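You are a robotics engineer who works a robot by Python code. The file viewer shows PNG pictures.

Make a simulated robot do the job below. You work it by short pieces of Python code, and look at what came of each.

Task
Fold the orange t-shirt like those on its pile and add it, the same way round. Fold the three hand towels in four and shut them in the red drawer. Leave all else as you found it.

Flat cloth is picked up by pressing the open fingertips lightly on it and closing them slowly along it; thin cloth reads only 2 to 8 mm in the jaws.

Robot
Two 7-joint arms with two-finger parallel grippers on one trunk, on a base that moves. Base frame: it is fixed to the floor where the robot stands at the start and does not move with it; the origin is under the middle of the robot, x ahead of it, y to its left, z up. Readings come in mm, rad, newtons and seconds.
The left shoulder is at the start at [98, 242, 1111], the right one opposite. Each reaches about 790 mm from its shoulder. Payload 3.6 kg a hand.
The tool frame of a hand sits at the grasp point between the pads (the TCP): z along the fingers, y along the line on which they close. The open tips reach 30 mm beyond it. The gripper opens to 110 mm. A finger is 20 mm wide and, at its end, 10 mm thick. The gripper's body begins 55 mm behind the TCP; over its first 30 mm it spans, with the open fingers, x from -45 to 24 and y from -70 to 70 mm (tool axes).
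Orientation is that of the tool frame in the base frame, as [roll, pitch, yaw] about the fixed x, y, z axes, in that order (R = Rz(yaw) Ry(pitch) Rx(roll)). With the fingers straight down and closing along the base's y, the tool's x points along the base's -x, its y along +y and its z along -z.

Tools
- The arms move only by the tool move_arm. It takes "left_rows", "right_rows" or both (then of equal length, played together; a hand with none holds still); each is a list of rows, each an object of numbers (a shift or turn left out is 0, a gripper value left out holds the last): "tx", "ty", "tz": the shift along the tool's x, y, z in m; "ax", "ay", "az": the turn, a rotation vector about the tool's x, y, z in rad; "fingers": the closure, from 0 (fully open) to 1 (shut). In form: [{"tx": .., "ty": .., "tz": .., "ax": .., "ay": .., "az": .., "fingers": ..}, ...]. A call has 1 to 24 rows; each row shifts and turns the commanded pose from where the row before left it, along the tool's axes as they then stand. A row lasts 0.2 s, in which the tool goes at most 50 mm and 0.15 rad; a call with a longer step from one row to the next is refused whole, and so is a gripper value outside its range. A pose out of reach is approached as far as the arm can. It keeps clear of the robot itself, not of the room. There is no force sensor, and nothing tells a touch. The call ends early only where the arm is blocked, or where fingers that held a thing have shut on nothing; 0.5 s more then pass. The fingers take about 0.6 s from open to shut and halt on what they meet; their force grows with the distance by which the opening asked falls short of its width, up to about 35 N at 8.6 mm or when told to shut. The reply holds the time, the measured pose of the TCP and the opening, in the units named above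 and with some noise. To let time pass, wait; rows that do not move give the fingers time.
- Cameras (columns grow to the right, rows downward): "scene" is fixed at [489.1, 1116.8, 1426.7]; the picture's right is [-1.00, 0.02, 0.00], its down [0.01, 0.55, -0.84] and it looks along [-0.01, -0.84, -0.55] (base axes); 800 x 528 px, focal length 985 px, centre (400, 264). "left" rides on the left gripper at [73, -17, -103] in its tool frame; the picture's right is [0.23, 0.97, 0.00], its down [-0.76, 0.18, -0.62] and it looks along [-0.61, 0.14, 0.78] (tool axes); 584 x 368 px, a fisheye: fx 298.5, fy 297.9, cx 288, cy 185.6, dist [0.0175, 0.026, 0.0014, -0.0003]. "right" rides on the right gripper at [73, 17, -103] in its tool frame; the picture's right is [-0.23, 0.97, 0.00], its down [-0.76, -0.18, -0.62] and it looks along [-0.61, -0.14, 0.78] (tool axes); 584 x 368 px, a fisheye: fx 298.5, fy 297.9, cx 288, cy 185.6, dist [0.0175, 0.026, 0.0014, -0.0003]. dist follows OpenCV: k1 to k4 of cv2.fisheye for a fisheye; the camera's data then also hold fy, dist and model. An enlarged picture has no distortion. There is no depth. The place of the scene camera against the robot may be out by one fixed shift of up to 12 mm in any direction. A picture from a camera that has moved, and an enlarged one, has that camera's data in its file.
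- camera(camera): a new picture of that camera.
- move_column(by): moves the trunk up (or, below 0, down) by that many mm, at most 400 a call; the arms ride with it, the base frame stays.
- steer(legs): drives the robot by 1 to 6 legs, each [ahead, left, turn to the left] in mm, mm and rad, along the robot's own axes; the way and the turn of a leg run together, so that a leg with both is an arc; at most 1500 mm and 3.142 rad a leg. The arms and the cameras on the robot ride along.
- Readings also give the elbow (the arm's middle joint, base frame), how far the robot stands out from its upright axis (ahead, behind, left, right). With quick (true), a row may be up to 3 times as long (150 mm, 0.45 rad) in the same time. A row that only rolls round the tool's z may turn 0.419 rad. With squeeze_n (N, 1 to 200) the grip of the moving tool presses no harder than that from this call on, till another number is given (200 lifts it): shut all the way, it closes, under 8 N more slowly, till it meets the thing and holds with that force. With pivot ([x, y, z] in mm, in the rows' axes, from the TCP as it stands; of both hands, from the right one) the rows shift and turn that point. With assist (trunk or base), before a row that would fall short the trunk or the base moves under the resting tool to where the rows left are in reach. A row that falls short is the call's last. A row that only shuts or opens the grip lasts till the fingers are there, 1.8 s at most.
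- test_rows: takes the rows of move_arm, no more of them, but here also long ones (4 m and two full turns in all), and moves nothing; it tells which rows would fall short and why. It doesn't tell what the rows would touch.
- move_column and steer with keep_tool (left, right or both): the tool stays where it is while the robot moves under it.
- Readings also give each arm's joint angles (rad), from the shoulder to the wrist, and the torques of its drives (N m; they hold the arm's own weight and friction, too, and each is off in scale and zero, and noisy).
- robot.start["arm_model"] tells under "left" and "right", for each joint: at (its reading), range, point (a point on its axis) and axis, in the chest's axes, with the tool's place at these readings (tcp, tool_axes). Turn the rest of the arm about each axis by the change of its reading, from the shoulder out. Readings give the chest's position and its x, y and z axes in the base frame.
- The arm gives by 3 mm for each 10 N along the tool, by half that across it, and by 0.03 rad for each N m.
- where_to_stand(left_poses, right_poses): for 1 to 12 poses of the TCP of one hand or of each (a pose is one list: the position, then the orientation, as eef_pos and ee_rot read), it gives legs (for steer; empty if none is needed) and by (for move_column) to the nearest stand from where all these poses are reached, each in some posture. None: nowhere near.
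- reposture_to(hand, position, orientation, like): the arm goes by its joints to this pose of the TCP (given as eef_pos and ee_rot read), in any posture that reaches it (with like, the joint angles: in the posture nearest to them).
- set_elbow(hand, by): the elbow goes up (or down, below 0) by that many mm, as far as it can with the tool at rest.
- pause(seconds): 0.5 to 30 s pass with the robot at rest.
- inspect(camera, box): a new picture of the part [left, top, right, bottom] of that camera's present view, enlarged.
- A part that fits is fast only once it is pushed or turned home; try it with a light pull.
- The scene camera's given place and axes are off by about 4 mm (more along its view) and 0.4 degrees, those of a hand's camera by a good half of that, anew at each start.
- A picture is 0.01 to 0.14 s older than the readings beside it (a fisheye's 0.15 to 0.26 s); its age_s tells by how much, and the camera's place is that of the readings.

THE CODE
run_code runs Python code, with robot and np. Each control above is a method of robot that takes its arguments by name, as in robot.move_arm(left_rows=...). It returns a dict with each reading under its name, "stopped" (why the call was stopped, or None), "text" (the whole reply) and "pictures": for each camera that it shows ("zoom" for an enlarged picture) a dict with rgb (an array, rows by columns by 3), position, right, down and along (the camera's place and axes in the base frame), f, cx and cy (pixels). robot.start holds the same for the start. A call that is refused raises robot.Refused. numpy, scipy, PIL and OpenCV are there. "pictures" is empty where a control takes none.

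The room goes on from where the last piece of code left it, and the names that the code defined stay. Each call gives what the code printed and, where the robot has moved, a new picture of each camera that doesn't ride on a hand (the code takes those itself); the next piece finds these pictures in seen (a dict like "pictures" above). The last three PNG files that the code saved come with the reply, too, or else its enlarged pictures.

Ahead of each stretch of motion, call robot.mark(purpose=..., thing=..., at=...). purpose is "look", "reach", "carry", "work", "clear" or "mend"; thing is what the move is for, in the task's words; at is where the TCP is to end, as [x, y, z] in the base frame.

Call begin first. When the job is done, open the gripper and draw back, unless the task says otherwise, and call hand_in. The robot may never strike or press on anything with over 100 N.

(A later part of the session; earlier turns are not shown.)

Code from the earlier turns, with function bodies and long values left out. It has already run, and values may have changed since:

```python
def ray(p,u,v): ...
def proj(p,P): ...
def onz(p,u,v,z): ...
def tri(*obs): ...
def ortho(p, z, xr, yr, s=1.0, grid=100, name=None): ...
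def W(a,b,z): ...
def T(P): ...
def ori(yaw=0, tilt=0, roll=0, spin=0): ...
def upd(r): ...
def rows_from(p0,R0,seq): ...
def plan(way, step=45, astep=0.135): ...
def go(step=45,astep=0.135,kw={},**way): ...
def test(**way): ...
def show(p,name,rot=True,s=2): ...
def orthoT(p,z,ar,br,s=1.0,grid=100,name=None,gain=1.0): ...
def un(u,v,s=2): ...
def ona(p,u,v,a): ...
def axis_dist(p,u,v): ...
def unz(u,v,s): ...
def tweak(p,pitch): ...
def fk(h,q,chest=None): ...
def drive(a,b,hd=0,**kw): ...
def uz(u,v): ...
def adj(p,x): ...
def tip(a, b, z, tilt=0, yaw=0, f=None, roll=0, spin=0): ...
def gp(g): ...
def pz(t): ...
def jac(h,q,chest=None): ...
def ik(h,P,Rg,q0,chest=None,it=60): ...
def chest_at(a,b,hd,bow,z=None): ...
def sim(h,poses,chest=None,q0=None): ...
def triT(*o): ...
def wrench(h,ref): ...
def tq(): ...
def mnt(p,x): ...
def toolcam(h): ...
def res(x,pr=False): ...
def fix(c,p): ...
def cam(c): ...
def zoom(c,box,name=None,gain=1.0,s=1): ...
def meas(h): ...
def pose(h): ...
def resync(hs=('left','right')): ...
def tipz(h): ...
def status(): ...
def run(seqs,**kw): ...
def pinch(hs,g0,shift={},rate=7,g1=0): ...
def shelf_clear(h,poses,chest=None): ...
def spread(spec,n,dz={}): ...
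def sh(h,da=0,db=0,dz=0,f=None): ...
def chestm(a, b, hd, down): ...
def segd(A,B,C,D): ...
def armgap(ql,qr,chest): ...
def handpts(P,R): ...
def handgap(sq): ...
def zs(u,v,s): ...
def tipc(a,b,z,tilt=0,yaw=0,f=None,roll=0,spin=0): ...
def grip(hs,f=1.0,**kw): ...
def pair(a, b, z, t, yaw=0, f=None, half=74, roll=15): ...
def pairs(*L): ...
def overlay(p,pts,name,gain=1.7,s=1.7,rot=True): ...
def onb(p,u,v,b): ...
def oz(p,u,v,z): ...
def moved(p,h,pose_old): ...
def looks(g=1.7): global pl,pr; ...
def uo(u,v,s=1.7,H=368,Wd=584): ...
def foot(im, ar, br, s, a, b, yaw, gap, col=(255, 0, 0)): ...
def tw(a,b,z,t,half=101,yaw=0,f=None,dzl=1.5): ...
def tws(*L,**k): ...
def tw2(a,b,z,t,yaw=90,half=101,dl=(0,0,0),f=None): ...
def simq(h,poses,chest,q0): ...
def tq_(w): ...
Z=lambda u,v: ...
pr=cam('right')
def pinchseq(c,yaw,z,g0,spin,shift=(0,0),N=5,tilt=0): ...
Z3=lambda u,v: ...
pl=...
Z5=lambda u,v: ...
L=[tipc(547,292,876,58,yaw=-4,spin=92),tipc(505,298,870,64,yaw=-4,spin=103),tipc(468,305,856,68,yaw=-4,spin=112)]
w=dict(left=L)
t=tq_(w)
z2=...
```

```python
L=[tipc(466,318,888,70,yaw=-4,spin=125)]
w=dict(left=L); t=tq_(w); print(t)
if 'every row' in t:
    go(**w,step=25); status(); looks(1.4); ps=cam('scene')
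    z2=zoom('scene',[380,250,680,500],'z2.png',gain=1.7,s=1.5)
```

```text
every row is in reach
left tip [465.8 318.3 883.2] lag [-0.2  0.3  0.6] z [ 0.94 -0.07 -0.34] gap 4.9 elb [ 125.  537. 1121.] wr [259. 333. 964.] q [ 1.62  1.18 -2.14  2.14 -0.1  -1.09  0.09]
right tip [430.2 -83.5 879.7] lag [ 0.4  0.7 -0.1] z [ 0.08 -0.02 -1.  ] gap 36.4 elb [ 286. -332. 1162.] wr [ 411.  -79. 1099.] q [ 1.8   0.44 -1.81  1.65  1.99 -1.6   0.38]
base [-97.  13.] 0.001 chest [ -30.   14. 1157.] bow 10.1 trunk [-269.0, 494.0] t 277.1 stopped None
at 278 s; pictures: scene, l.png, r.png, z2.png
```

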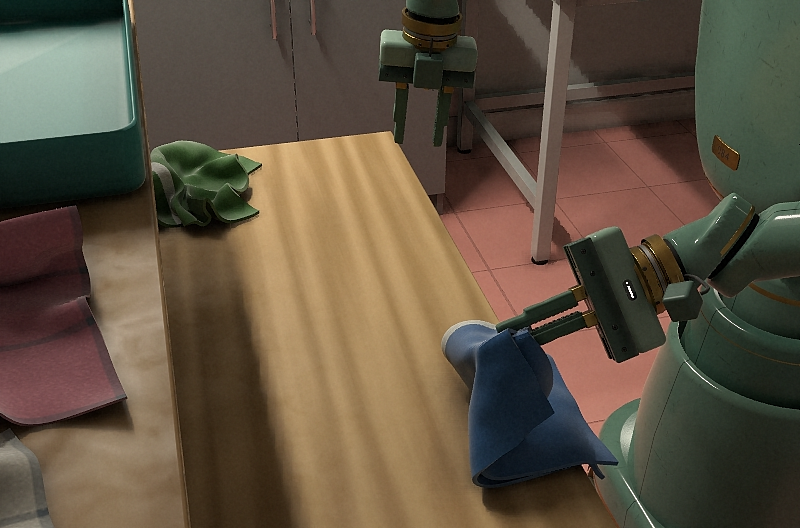

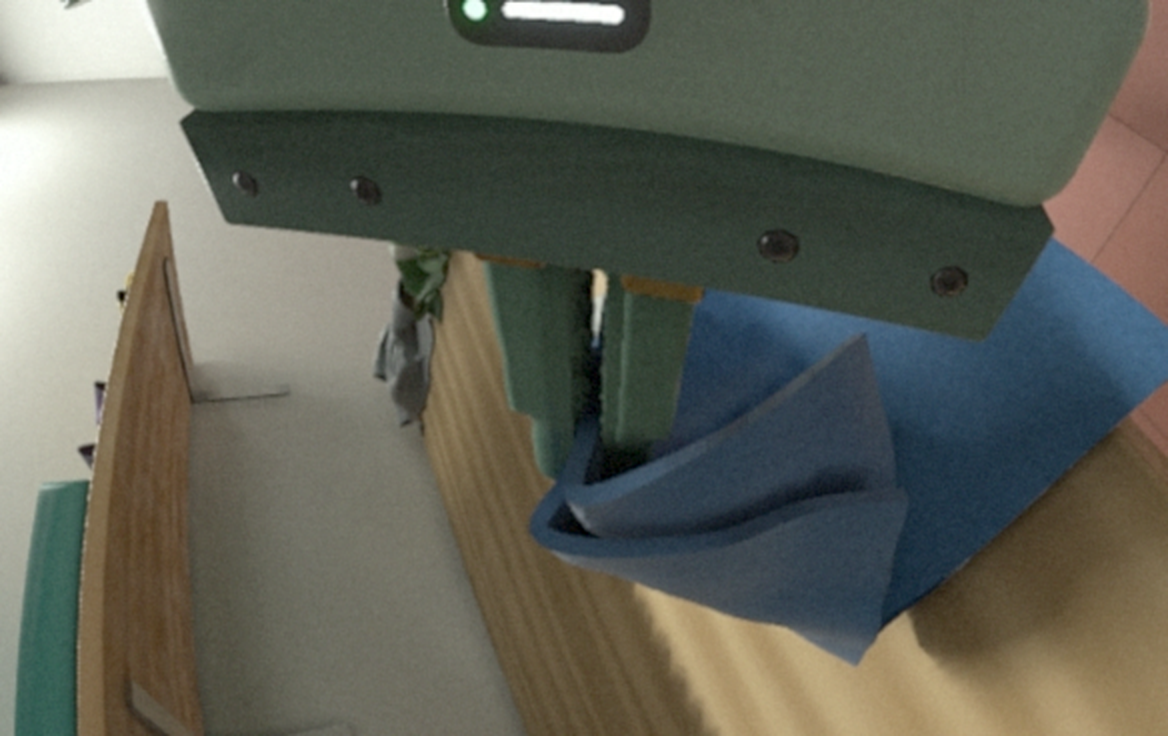

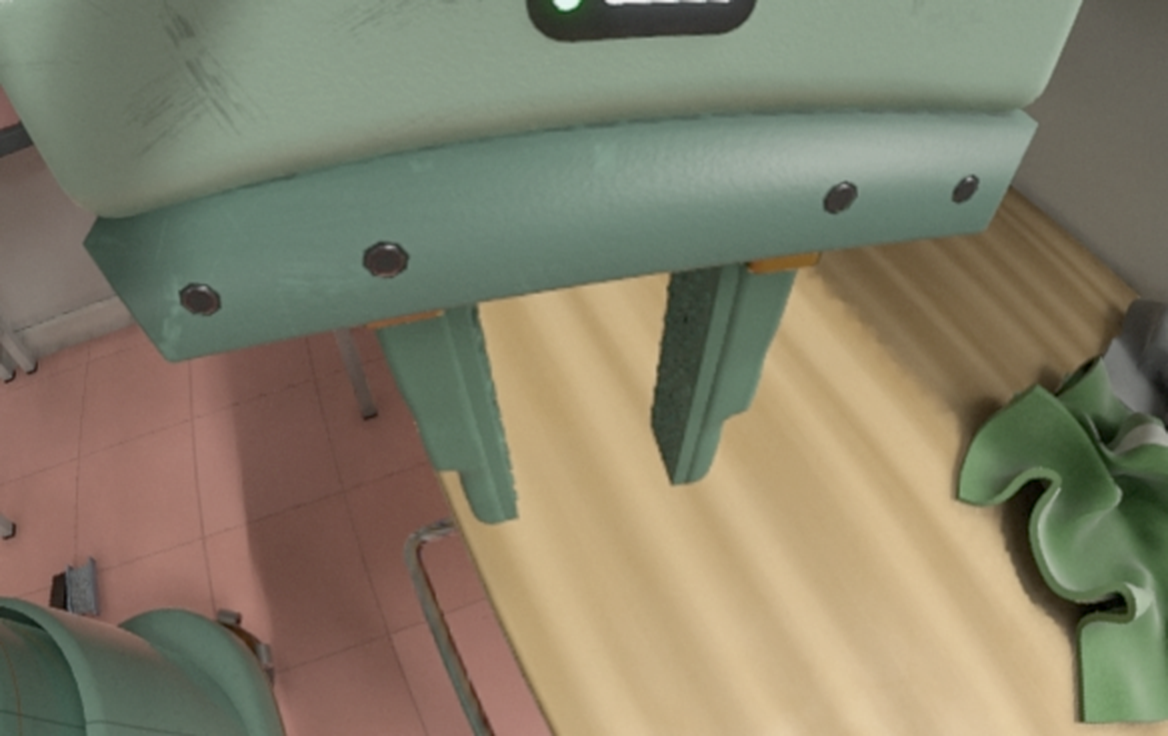

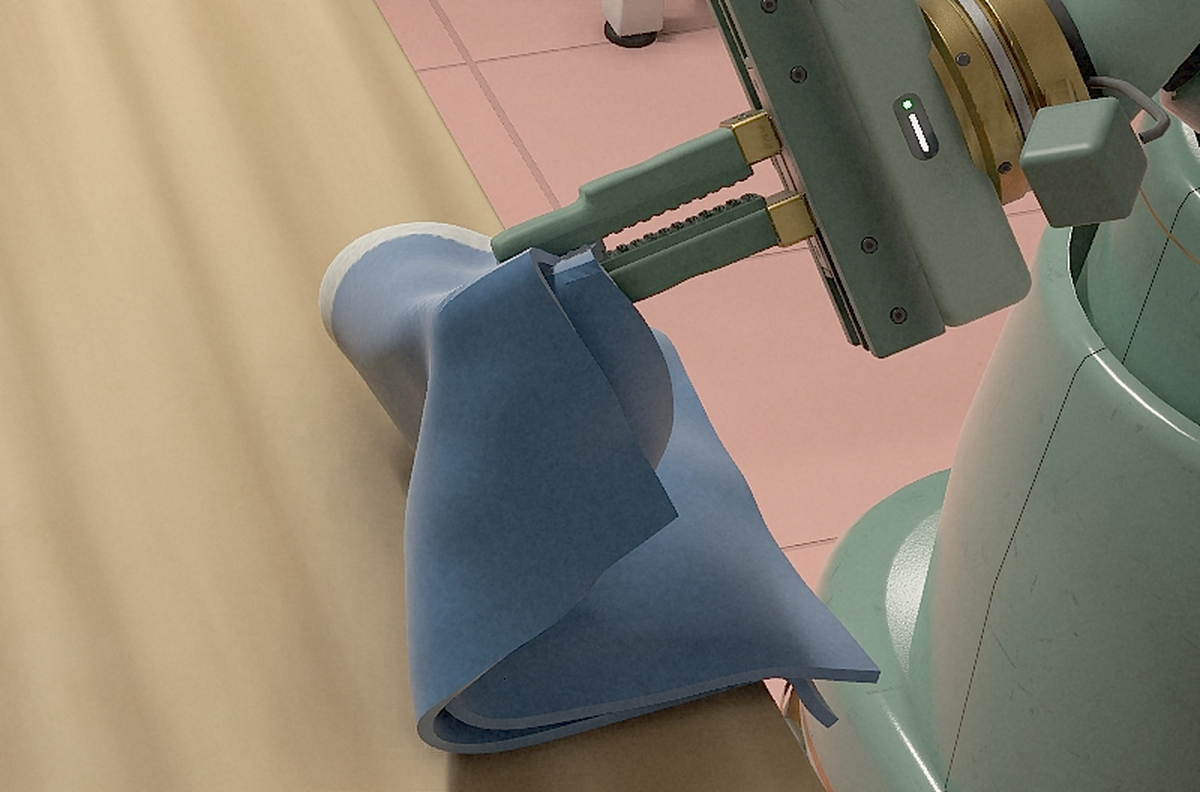

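```python
o,d=ray(pl,*un(864,334)); print(T(o))
for a in (425,435,445,455): print(ona(pl,*un(864,334),a))
print('outer corner',triT((pl,*un(857,662)),(z2,*Z5(678,515))),'inner side',triT((pl,*un(905,492)),(z2,*Z5(598,585))))
print('tail corner',triT((pl,*un(1166,380)),(z2,*Z5(877,677))), oz(z2,*Z5(877,677),785))
print('tail line',[oz(z2,*Z5(*x),786) for x in ((665,335),(745,475),(800,575))])
```

```text
[355.92848505 397.63118529 964.26905896]
[425. 324. 819.]
[435. 313. 798.]
[445. 302. 777.]
[455. 291. 756.]
outer corner (array([449.2, 398.3, 865.9]), [5.2, 5.2]) inner side (array([453. , 363.4, 808. ]), [3.6, 3.6])
tail corner (array([380.4, 393.8, 782.3]), [5.7, 5.7]) [378. 401. 785.]
tail line [array([379., 242., 786.]), array([381., 312., 786.]), array([383., 357., 786.])]
at 278 s; pictures: none, as the robot has not moved
```

```python
L=[tipc(450,300,850,72,yaw=-2,spin=112),tipc(425,297,826,75,yaw=0,spin=102),tipc(404,300,813,78,yaw=0,spin=95)]
Rr=[tipc(450,20,880,18,yaw=0,roll=12,spin=-90,f=1),tipc(462,130,875,30,yaw=0,roll=26,spin=-90),tipc(465,235,860,34,yaw=0,roll=36,spin=-90)]
w=dict(left=L,right=Rr); t=tq_(w); print(t,handgap(plan(w)))
if 'every row' in t:
    robot.mark(purpose='work',thing='blue hand towel',at=W(404,300,813).tolist())
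    go(**w,step=45); status(); looks(1.4); ps=cam('scene')
    z2=zoom('scene',[380,250,680,500],'z2.png',gain=1.7,s=1.5)
```

```text
every row is in reach [249, 229, 209, 190, 162, 135, 107, 81, 55, 34]
left tip [404.1 299.7 812.8] lag [ 0.1 -0.3  0.7] z [ 0.98 -0.   -0.21] gap 4.9 elb [ 125.  515. 1042.] wr [188. 300. 860.] q [ 1.13  1.06 -2.01  2.07 -0.36 -1.53  0.94]
right tip [465.4 234.7 854.6] lag [ 0.4 -0.3 -0.5] z [ 0.45  0.59 -0.67] gap 0.0 elb [ 282. -167. 1057.] wr [ 365.  106. 1008.] q [ 1.43 -0.1  -1.65  1.24  0.99 -0.84  0.09]
base [-97.  14.] 0.001 chest [ -30.   15. 1157.] bow 10.1 trunk [-269.0, 494.0] t 280.9 stopped None
at 281 s; pictures: scene, l.png, r.png, z2.png
```

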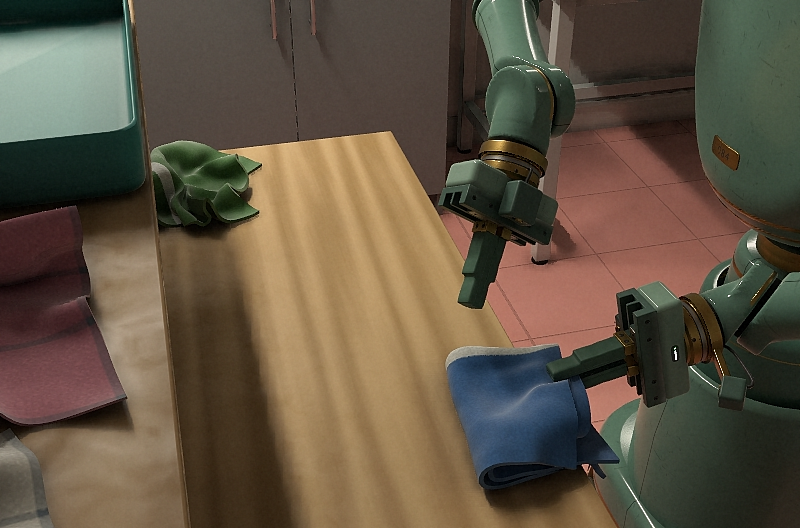

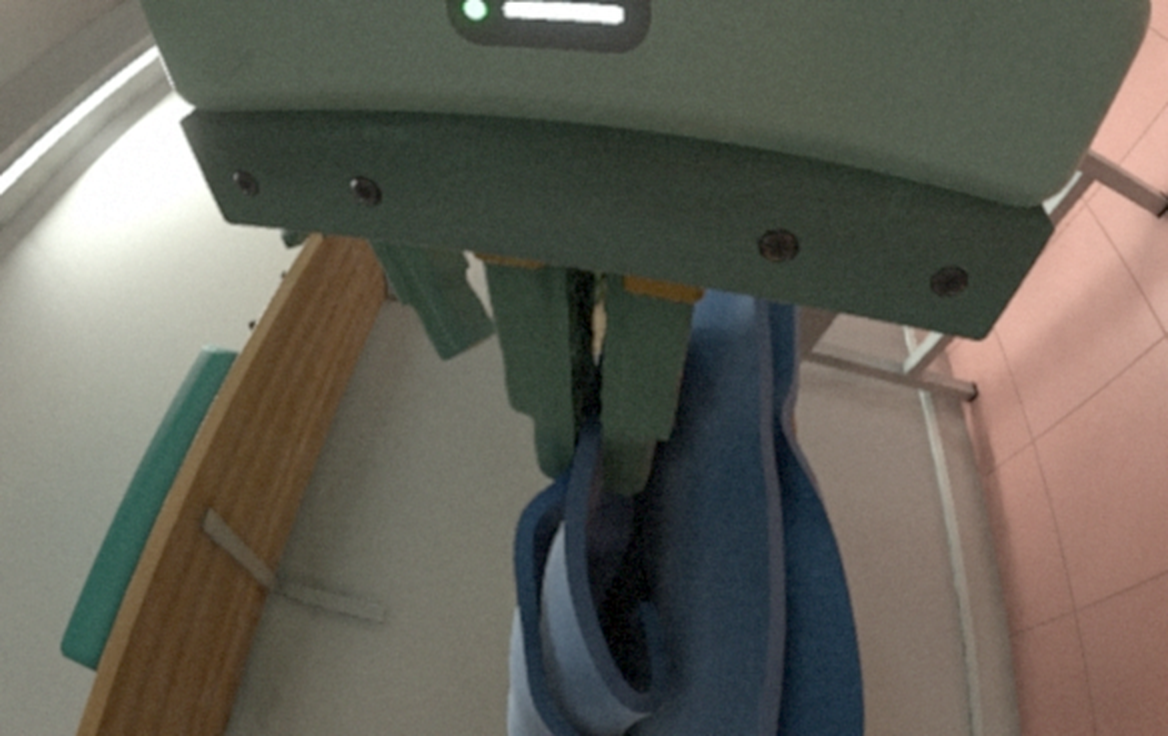

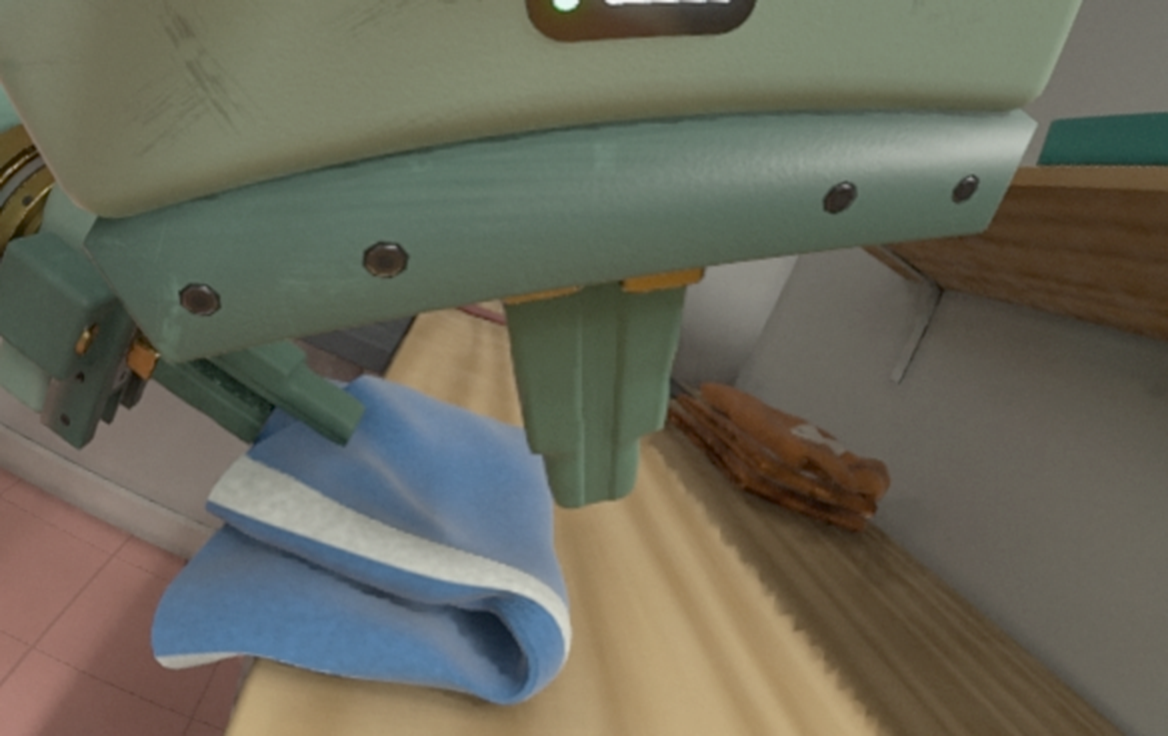

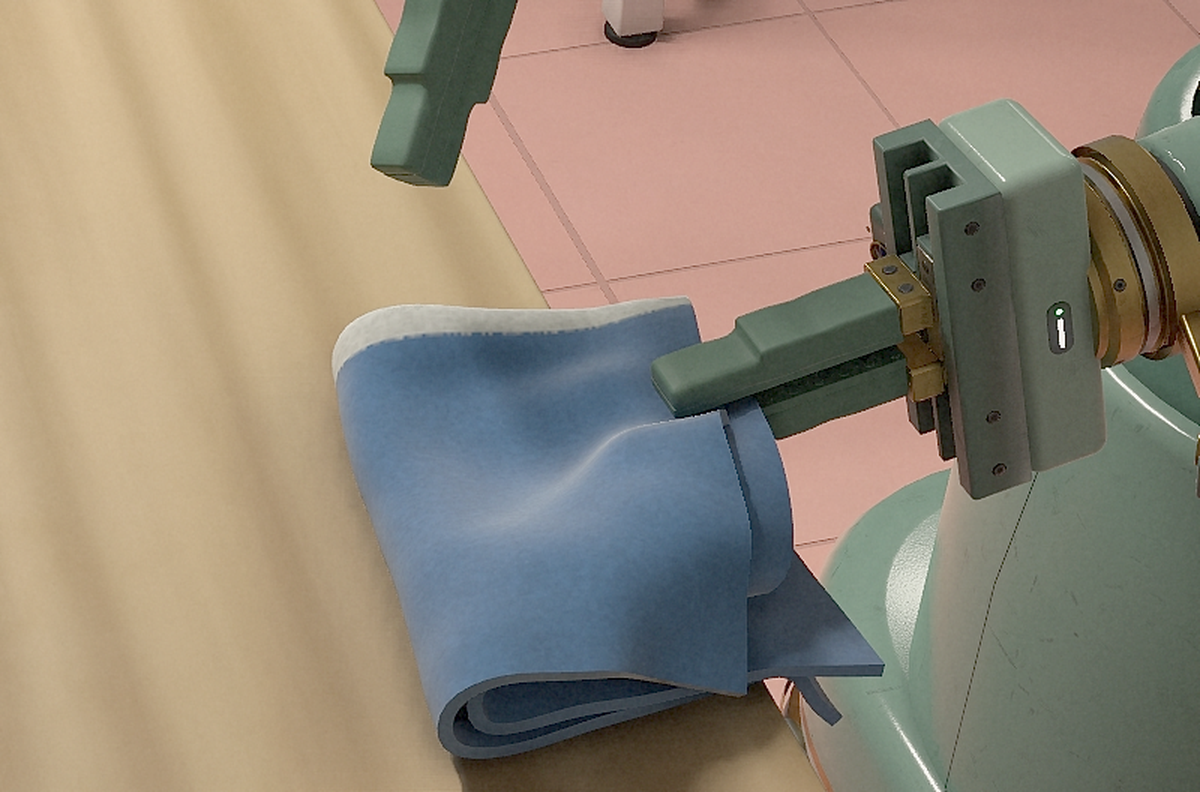

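```python
print('top fold-side corner',triT((pr,*un(210,497)),(z2,*Z5(690,297))))
print('low fold-side corner',oz(pr,*un(160,662),778),oz(pr,*un(153,635),790),'loop',oz(pr,*un(510,703),780),oz(pr,*un(572,640),800))
for z in (790,800,810): print(z,'outer corner',oz(z2,*Z5(745,692),z),'scroll',oz(z2,*Z5(775,588),z),'loop free side',oz(z2,*Z5(440,730),z))
for a in (385,395,405,415): print(a,ona(pl,*un(645,700),a),ona(pl,*un(645,605),a))
Rr=[tipc(452,250,800,34,yaw=0,roll=36,spin=-90)]
L=[tipc(392,300,809,80,yaw=0,spin=92)]
print(handgap(plan(dict(left=L,right=Rr))),tq_(dict(left=L,right=Rr)))
pts=handpts(*Rr[0][:2]); print(np.array([T(p) for p in pts]).round(0)[[0,1,4,5,6,7,10,11,12,13,14,15]])
```

```text
top fold-side corner (array([374.6, 247.3, 804.8]), [0.3, 0.3])
low fold-side corner [381. 208. 778.] [380. 205. 790.] loop [477. 233. 780.] [491. 246. 800.]
790 outer corner [419. 401. 790.] scroll [394. 364. 790.] loop free side [507. 393. 790.]
800 outer corner [424. 410. 800.] scroll [399. 374. 800.] loop free side [510. 403. 800.]
810 outer corner [429. 419. 810.] scroll [405. 383. 810.] loop free side [514. 412. 810.]
385 [385. 363. 801.] [385. 344. 803.]
395 [395. 361. 799.] [395. 341. 801.]
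405 [405. 360. 796.] [405. 338. 798.]
415 [415. 359. 793.] [415. 335. 796.]
[38, 42] every row is in reach
[[457. 236. 918.]
 [443. 219. 938.]
 [341. 236. 840.]
 [327. 219. 860.]
 [479. 181. 884.]
 [466. 163. 905.]
 [363. 181. 806.]
 [350. 163. 826.]
 [436. 123. 877.]
 [387. 123. 843.]
 [446. 101. 863.]
 [396. 101. 830.]]
at 281 s; pictures: scene
```

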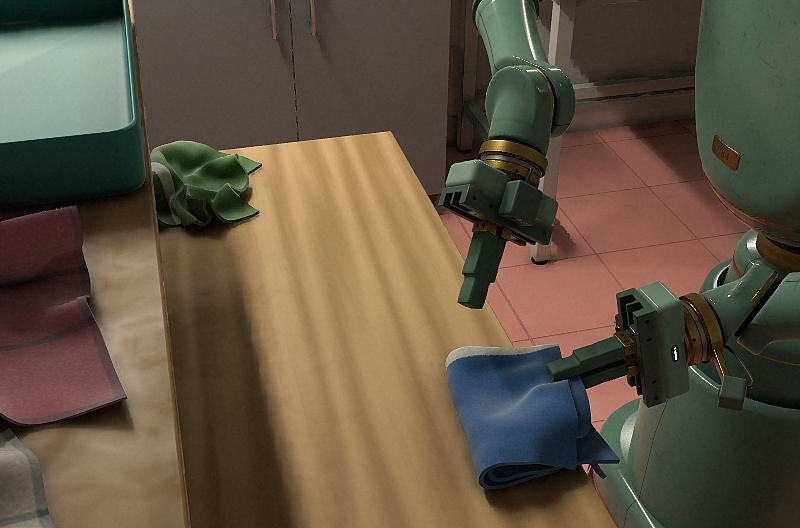

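```python
L=[tipc(402,276,812,79,yaw=11,spin=92)]
Rr=[tipc(478,222,860,30,yaw=0,roll=38,spin=-90)]
w=dict(left=L,right=Rr); t=tq_(w); print(t,handgap(plan(w,12)))
if 'every row' in t and min(handgap(plan(w,12)))>12:
    go(**w,step=12); status(); looks(1.4); ps=cam('scene')
    z2=zoom('scene',[380,250,680,500],'z2.png',gain=1.7,s=1.5)
```

```text
every row is in reach [32, 31, 32]
left tip [402.4 275.9 812. ] lag [ 0.4 -0.1  0.3] z [ 0.96  0.19 -0.19] gap 4.9 elb [140. 482. 998.] wr [190. 235. 854.] q [ 0.99  0.89 -1.84  2.05 -0.11 -1.88  1.01]
right tip [479.  221.4 854.6] lag [ 1.  -0.6 -0.1] z [ 0.4   0.61 -0.68] gap 0.0 elb [ 287. -178. 1061.] wr [ 391.   86. 1010.] q [ 1.45 -0.06 -1.64  1.2   1.16 -0.76 -0.07]
base [-97.  14.] 0.001 chest [ -29.   14. 1156.] bow 10.2 trunk [-269.0, 494.0] t 281.9 stopped None
at 282 s; pictures: scene, l.png, r.png, z2.png
```

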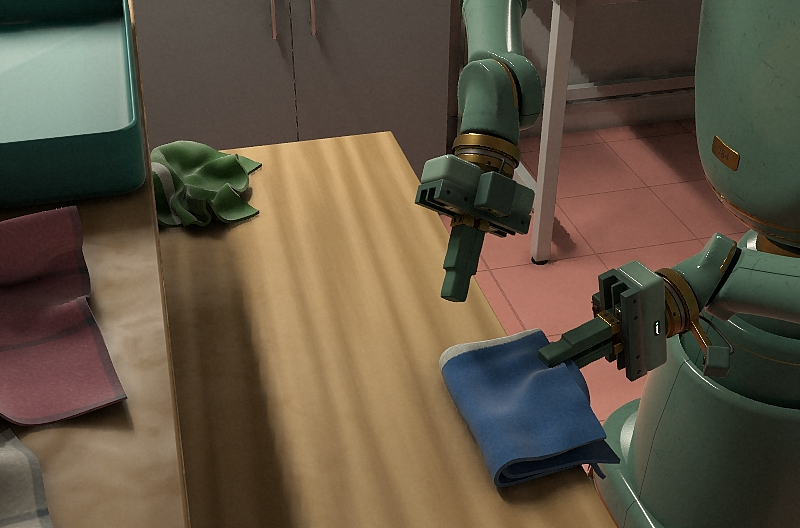

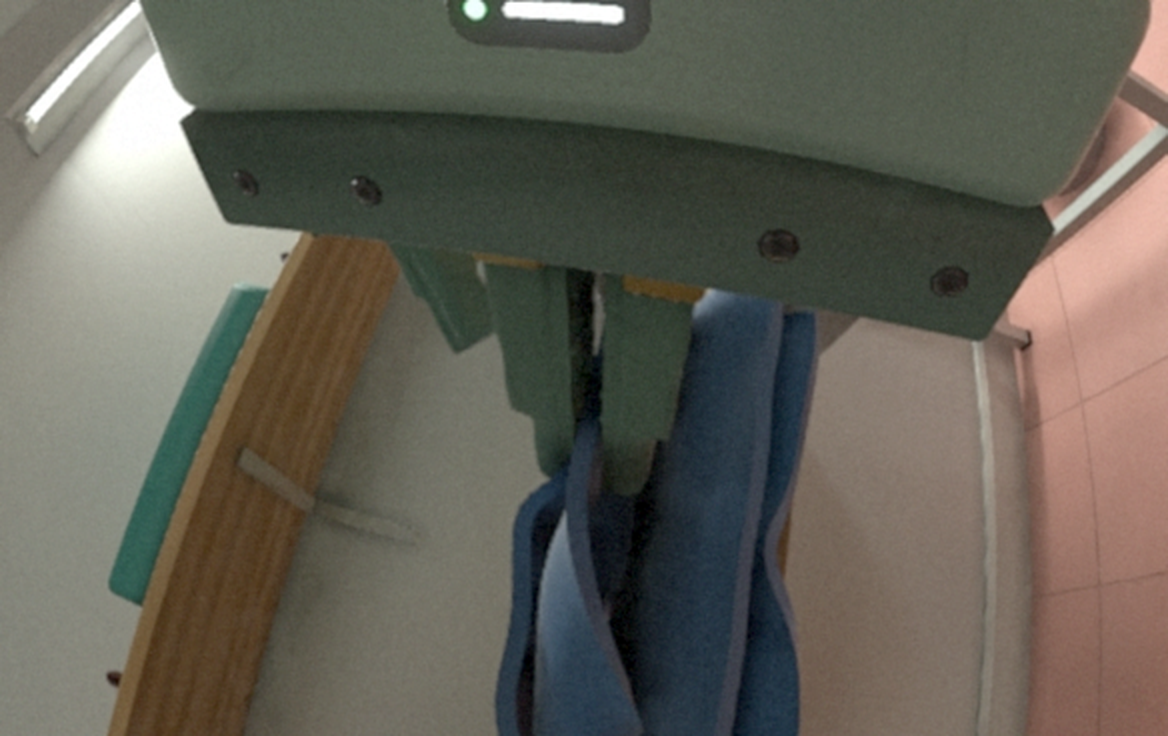

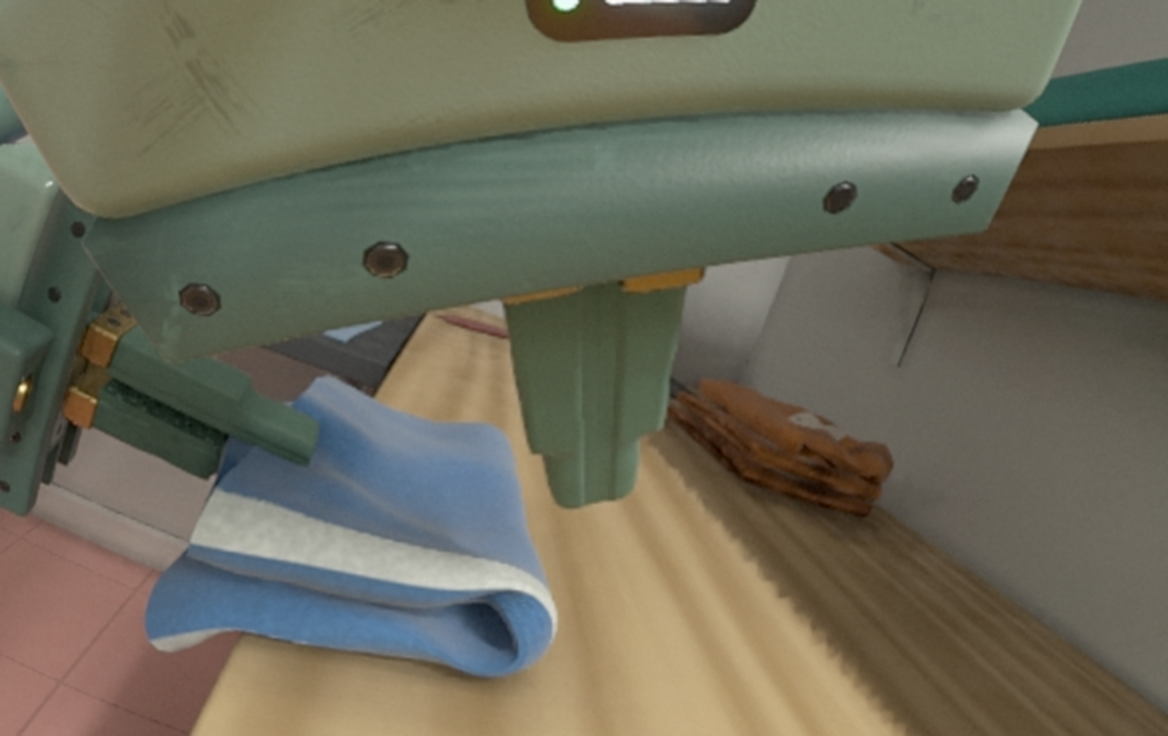

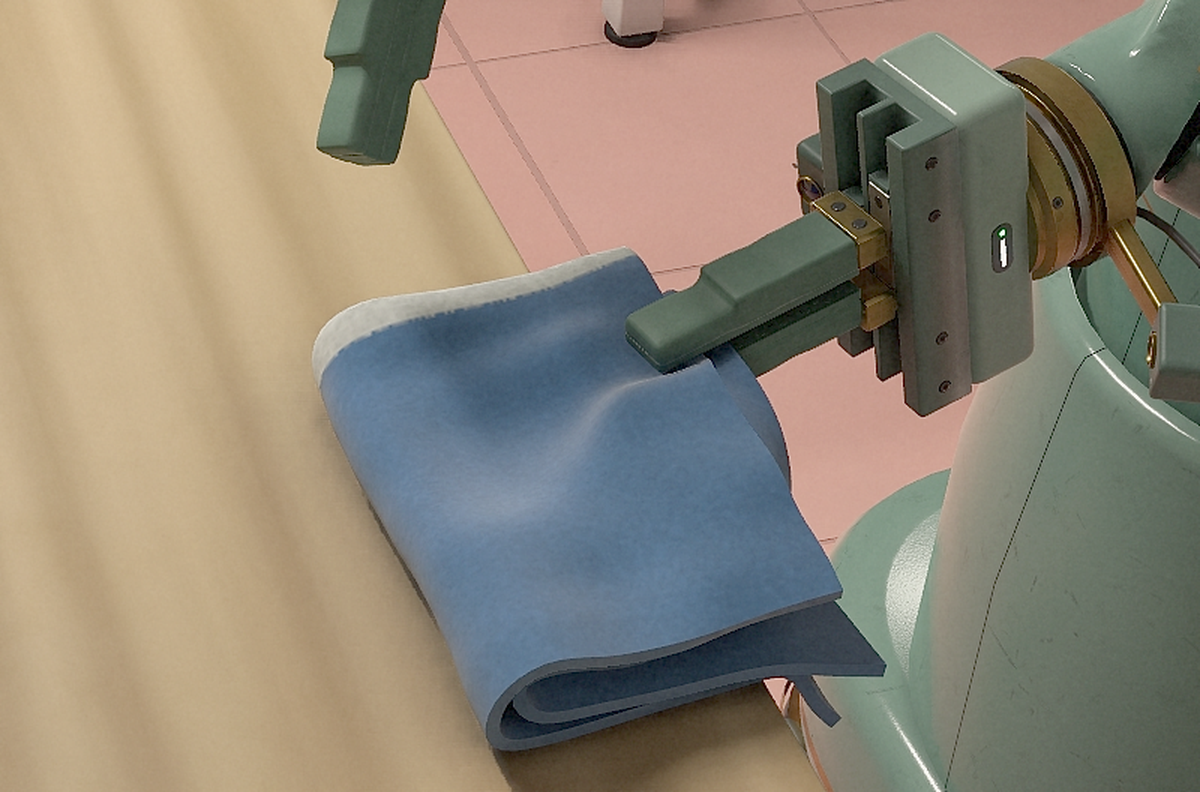

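```python
z3=zoom('scene',[520,390,640,490],'z3.png',gain=2.6,s=1.4)
zl=zoom('left',[190,0,370,180],'zl.png',gain=2.0,s=1.4)
for z in (800,810,820): print(z,'outer corner',oz(z2,*Z5(838,595),z))
print('top fold-side corner',triT((pr,*un(222,492)),(z2,*Z5(632,252))))
```

```text
800 outer corner [383. 381. 800.]
810 outer corner [389. 390. 810.]
820 outer corner [394. 400. 820.]
top fold-side corner (array([388.8, 232.6, 815.4]), [0.7, 0.7])
at 282 s; pictures: z3.png, zl.png
```

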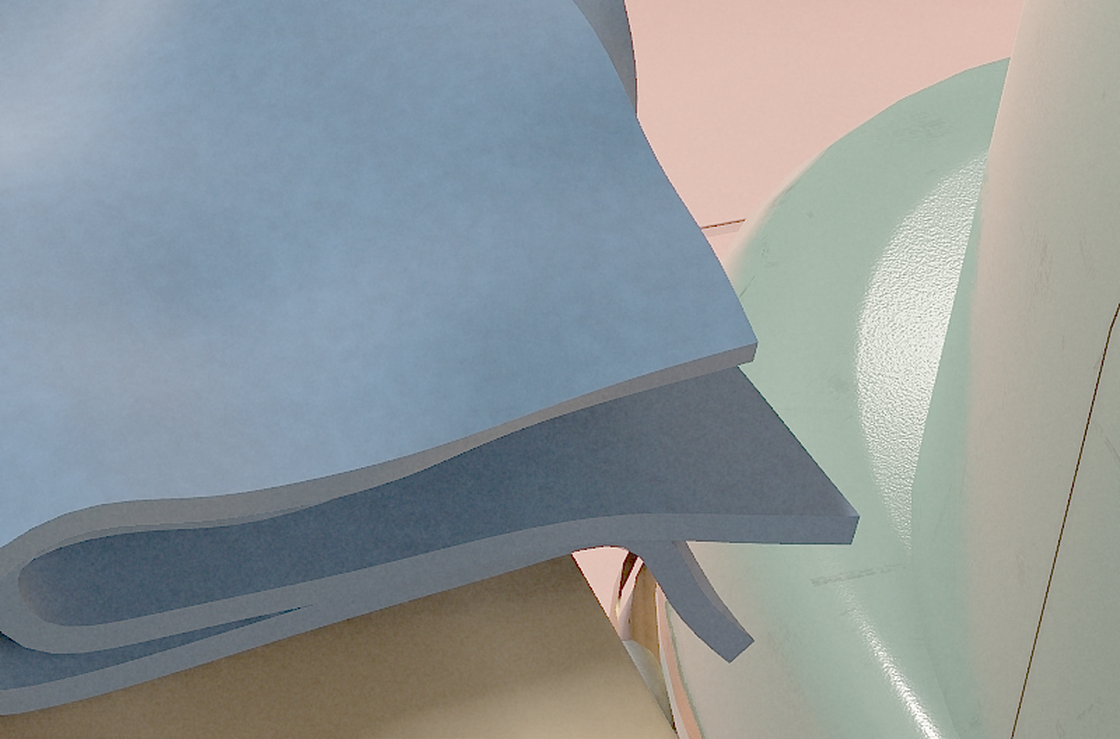

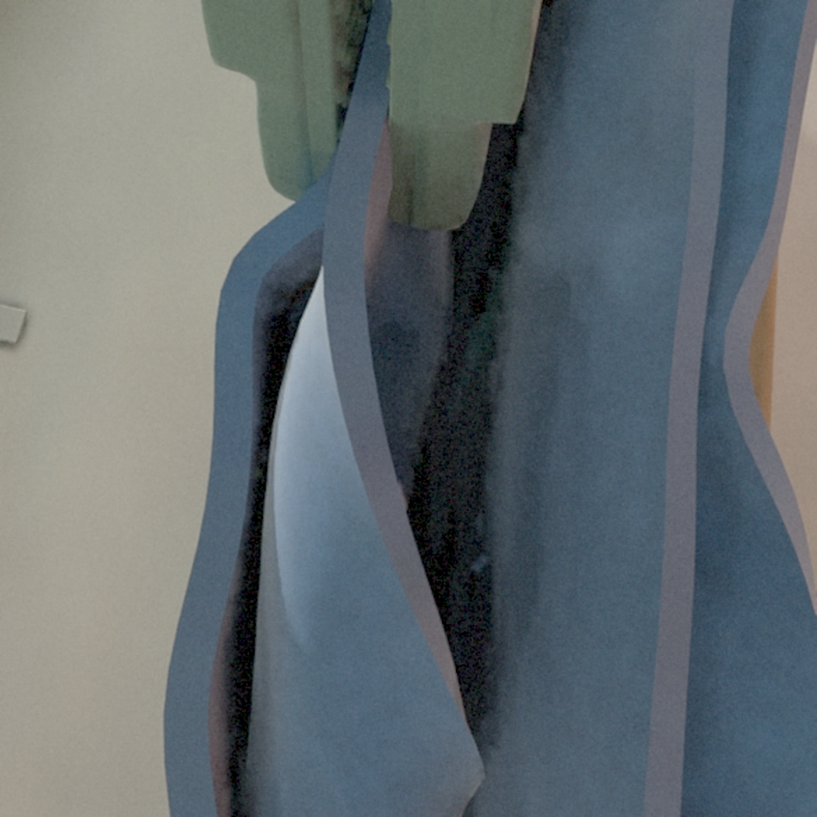

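```python
for a in (380,390,400,410): print(a,[ona(zl,*unz(*x,1.4),a) for x in ((350,250),(385,470),(478,775),(670,700))])
Rr=[tipc(445,250,835,26,yaw=0,roll=38,spin=-90),tipc(445,254,799,26,yaw=0,roll=38,spin=-90)]
w=dict(left=[(None,None,None)]*2,right=Rr); sq=plan(w,18); print(handgap(sq),tq_(dict(right=Rr)))
pts=handpts(*Rr[1][:2]); print(np.array([T(p) for p in pts]).round(0)[[0,1,4,5,6,7,10,11,12,13,14,15]])
pts=handpts(*pose('left')); print(np.array([T(p) for p in pts]).round(0)[[0,1,2,3,4,5]])
```

```text
380 [array([380., 296., 816.]), array([380., 317., 808.]), array([380., 340., 794.]), array([380., 330., 776.])]
390 [array([390., 294., 816.]), array([390., 316., 806.]), array([390., 341., 791.]), array([390., 331., 772.])]
400 [array([400., 291., 815.]), array([400., 315., 805.]), array([400., 342., 789.]), array([400., 331., 768.])]
410 [array([410., 289., 814.]), array([410., 315., 804.]), array([410., 343., 786.]), array([410., 331., 764.])]
[19, 11, 18, 12, 15, 24] every row is in reach
[[466. 237. 915.]
 [456. 219. 936.]
 [341. 237. 853.]
 [330. 219. 875.]
 [485. 183. 877.]
 [475. 164. 898.]
 [359. 183. 815.]
 [349. 164. 836.]
 [442. 125. 873.]
 [388. 125. 847.]
 [450. 103. 858.]
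 [396. 103. 831.]]
[[315. 216. 758.]
 [286. 210. 764.]
 [328. 216. 827.]
 [299. 210. 832.]
 [342. 216. 895.]
 [313. 210. 901.]]
at 282 s; pictures: scene
```

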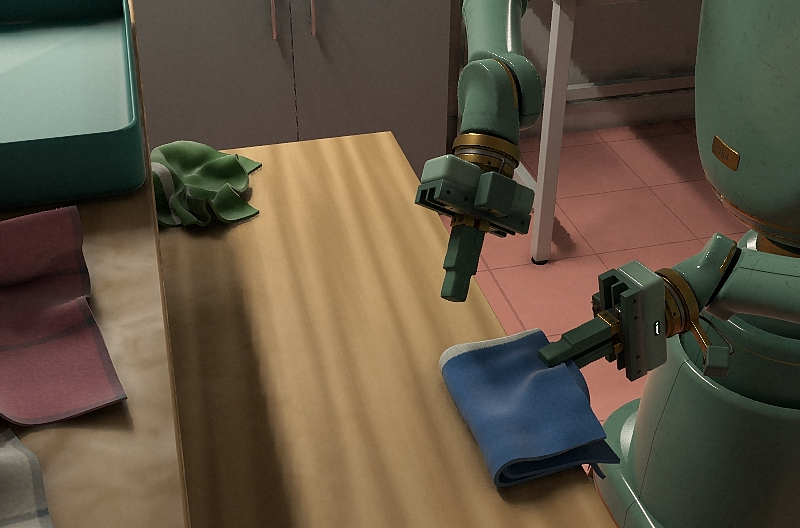

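```python
def dense(P,R):
    pts=[(x,y,z) for x in (-45,-10,24) for y in np.linspace(-68,68,7) for z in (-55,-85,-110)]+[(x,y,-103) for x in (60,88) for y in (-30,0,30)]+[(0,0,z) for z in (30,0,-30)]
    return P+np.array(pts)@R.T
def hg(l,r): return round(float(np.linalg.norm(dense(*l[:2])[:,None]-dense(*r[:2])[None],axis=2).min()))
for a in (450,462):
  for t in (14,22):
    for sp in (-60,-90,-130):
        R1=[tipc(a+8,245,835,t,roll=40,spin=sp),tipc(a,254,799,t,roll=40,spin=sp)]
        print(a,t,sp,[hg(pose('left'),x) for x in R1],round(min(T(p)[2] for p in dense(*R1[1][:2])[:-3])),tq_(dict(right=R1))[:60])
```

```text
450 14 -60 [34, 29] 837 every row is in reach
450 14 -90 [33, 14] 831 every row is in reach
450 14 -130 [43, 36] 815 every row is in reach
450 22 -60 [32, 17] 831 every row is in reach
450 22 -90 [20, 12] 820 every row is in reach
450 22 -130 [42, 34] 809 every row is in reach
462 14 -60 [45, 41] 837 every row is in reach
462 14 -90 [44, 26] 831 every row is in reach
462 14 -130 [52, 45] 815 every row is in reach
462 22 -60 [42, 28] 831 every row is in reach
462 22 -90 [32, 18] 820 every row is in reach
462 22 -130 [50, 43] 809 every row is in reach
at 282 s; pictures: scene
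```

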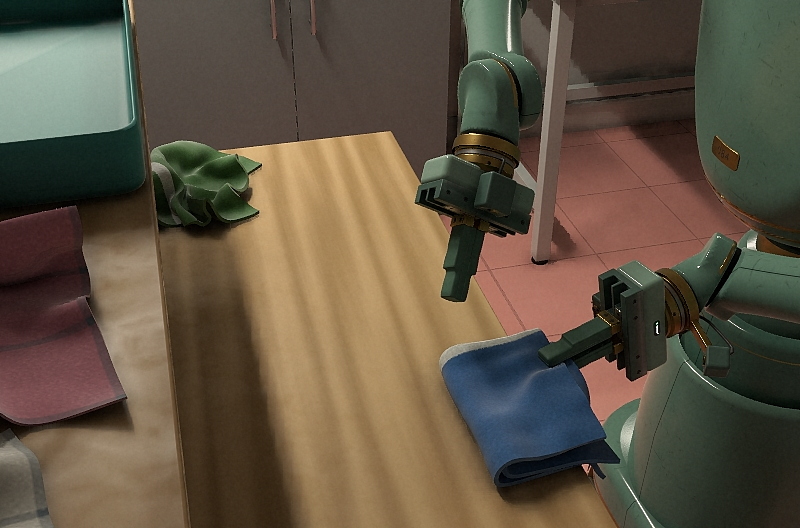

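```python
robot.mark(purpose='mend',thing='blue hand towel',at=W(455,256,798).tolist())
go(right=[tipc(466,246,835,14,roll=40,spin=-60),tipc(455,256,797,14,roll=40,spin=-60)],step=[30,14]); status()
L=[tipc(404,282,815,80,yaw=9,spin=92,f=gp(24)),tipc(412,310,816,80,yaw=5,spin=90),tipc(412,355,815,80,yaw=0,spin=90)]
robot.mark(purpose='mend',thing='blue hand towel',at=W(412,400,815).tolist())
grip(['left'],gp(24))
go(left=L,step=18); status()
z3=zoom('scene',[420,310,680,500],'z3.png',gain=2.0,s=1.4)
zl=zoom('left',[170,0,410,240],'zl.png',gain=2.0,s=1.4)
```

```text
left tip [402.  275.9 812. ] lag [-0.1  0.   0.3] z [ 0.96  0.18 -0.19] gap 4.9 elb [140. 482. 998.] wr [190. 235. 854.] q [ 0.99  0.89 -1.84  2.05 -0.11 -1.88  1.01]
right tip [454.5 256.3 791.7] lag [-0.4  0.1  1.2] z [ 0.18  0.65 -0.74] gap 0.0 elb [ 254. -119. 1023.] wr [414. 113. 961.] q [ 1.28 -0.26 -1.48  0.78  1.56 -0.8   0.  ]
base [-97.  13.] 0.001 chest [ -30.   14. 1157.] bow 10.1 trunk [-269.0, 494.0] t 284.2 stopped None
left tip [412.1 355.5 815.9] lag [0.1 0.4 0.9] z [ 0.98  0.   -0.17] gap 23.8 elb [ 103.  534. 1063.] wr [195. 355. 854.] q [ 1.18  1.17 -2.05  1.99 -0.52 -1.4   1.12]
right tip [454.7 256.2 791.7] lag [-0.2  0.   1.2] z [ 0.18  0.65 -0.74] gap 0.0 elb [ 255. -120. 1022.] wr [414. 113. 961.] q [ 1.28 -0.25 -1.48  0.79  1.55 -0.8   0.01]
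base [-97.  13.] 0.001 chest [ -30.   14. 1156.] bow 10.2 trunk [-269.0, 494.0] t 286.5 stopped None
at 287 s; pictures: scene, z3.png, zl.png
```

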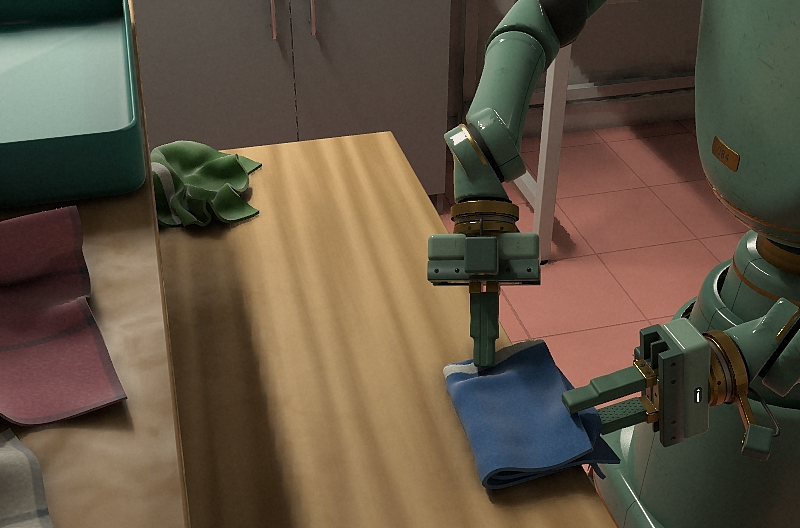

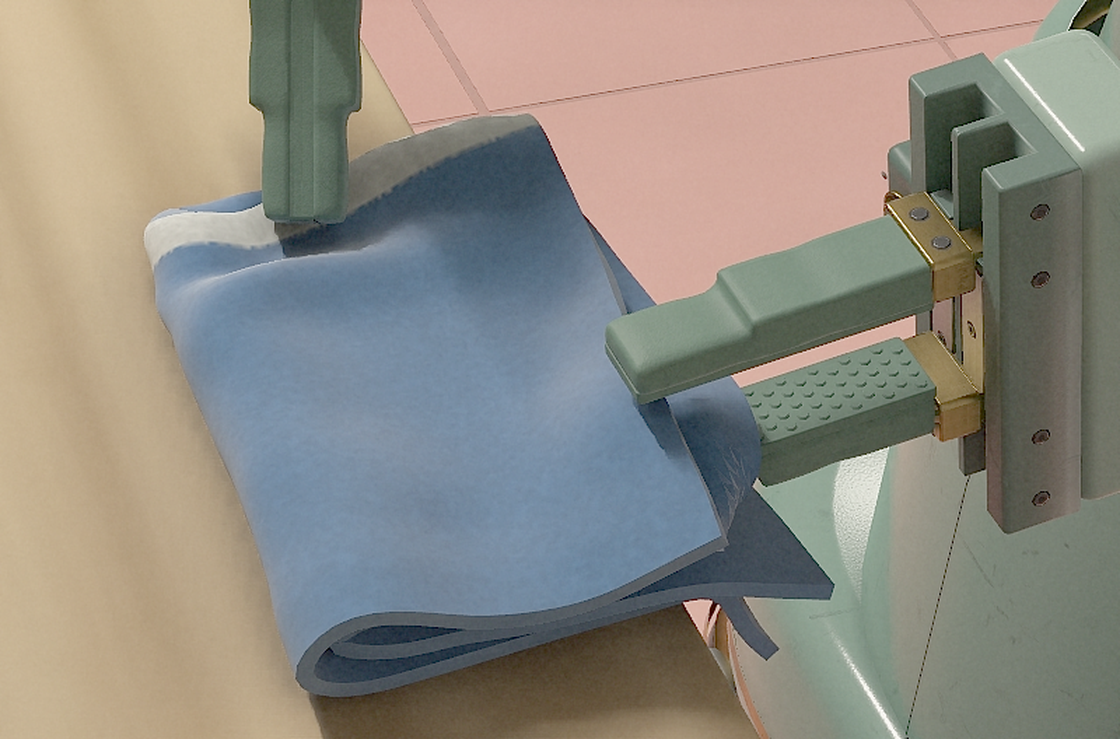

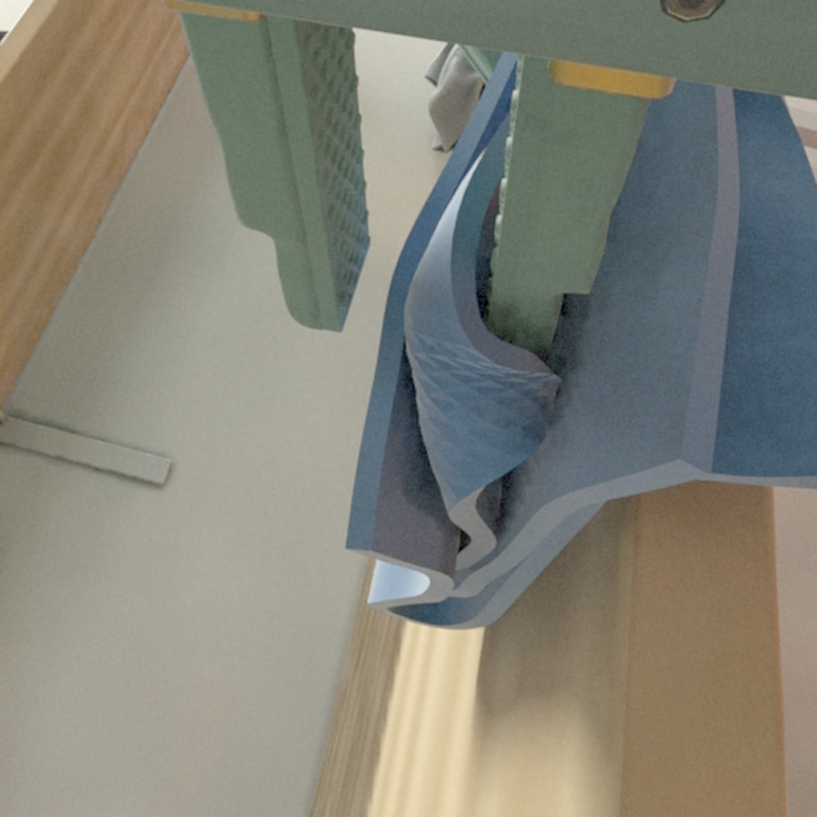

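```python
go(left=[tipc(411,415,817,80,yaw=0,spin=90)],step=20)
robot.mark(purpose='clear',thing='blue hand towel',at=W(370,430,860).tolist())
go(left=[tipc(385,432,840,72,yaw=0,spin=90)],right=[tipc(452,235,845,14,roll=36,spin=-65)]); status()
looks(1.5)
z3=zoom('scene',[420,310,680,500],'z3.png',gain=2.0,s=1.4)
```

```text
left tip [384.8 432.1 839.8] lag [-0.3  0.  -0.3] z [ 0.95  0.   -0.31] gap 23.8 elb [  28.  565. 1118.] wr [175. 432. 908.] q [ 1.3   1.49 -2.07  2.08 -0.64 -0.99  1.01]
right tip [451.9 234.9 838. ] lag [-0.1 -0.1 -0.8] z [ 0.2   0.59 -0.79] gap 0.0 elb [ 279. -151. 1057.] wr [ 408.  105. 1017.] q [ 1.43 -0.15 -1.56  1.03  1.55 -0.93  0.21]
base [-97.  13.] 0.001 chest [ -30.   15. 1156.] bow 10.2 trunk [-269.0, 494.0] t 288.8 stopped None
at 289 s; pictures: scene, l.png, r.png, z3.png
```

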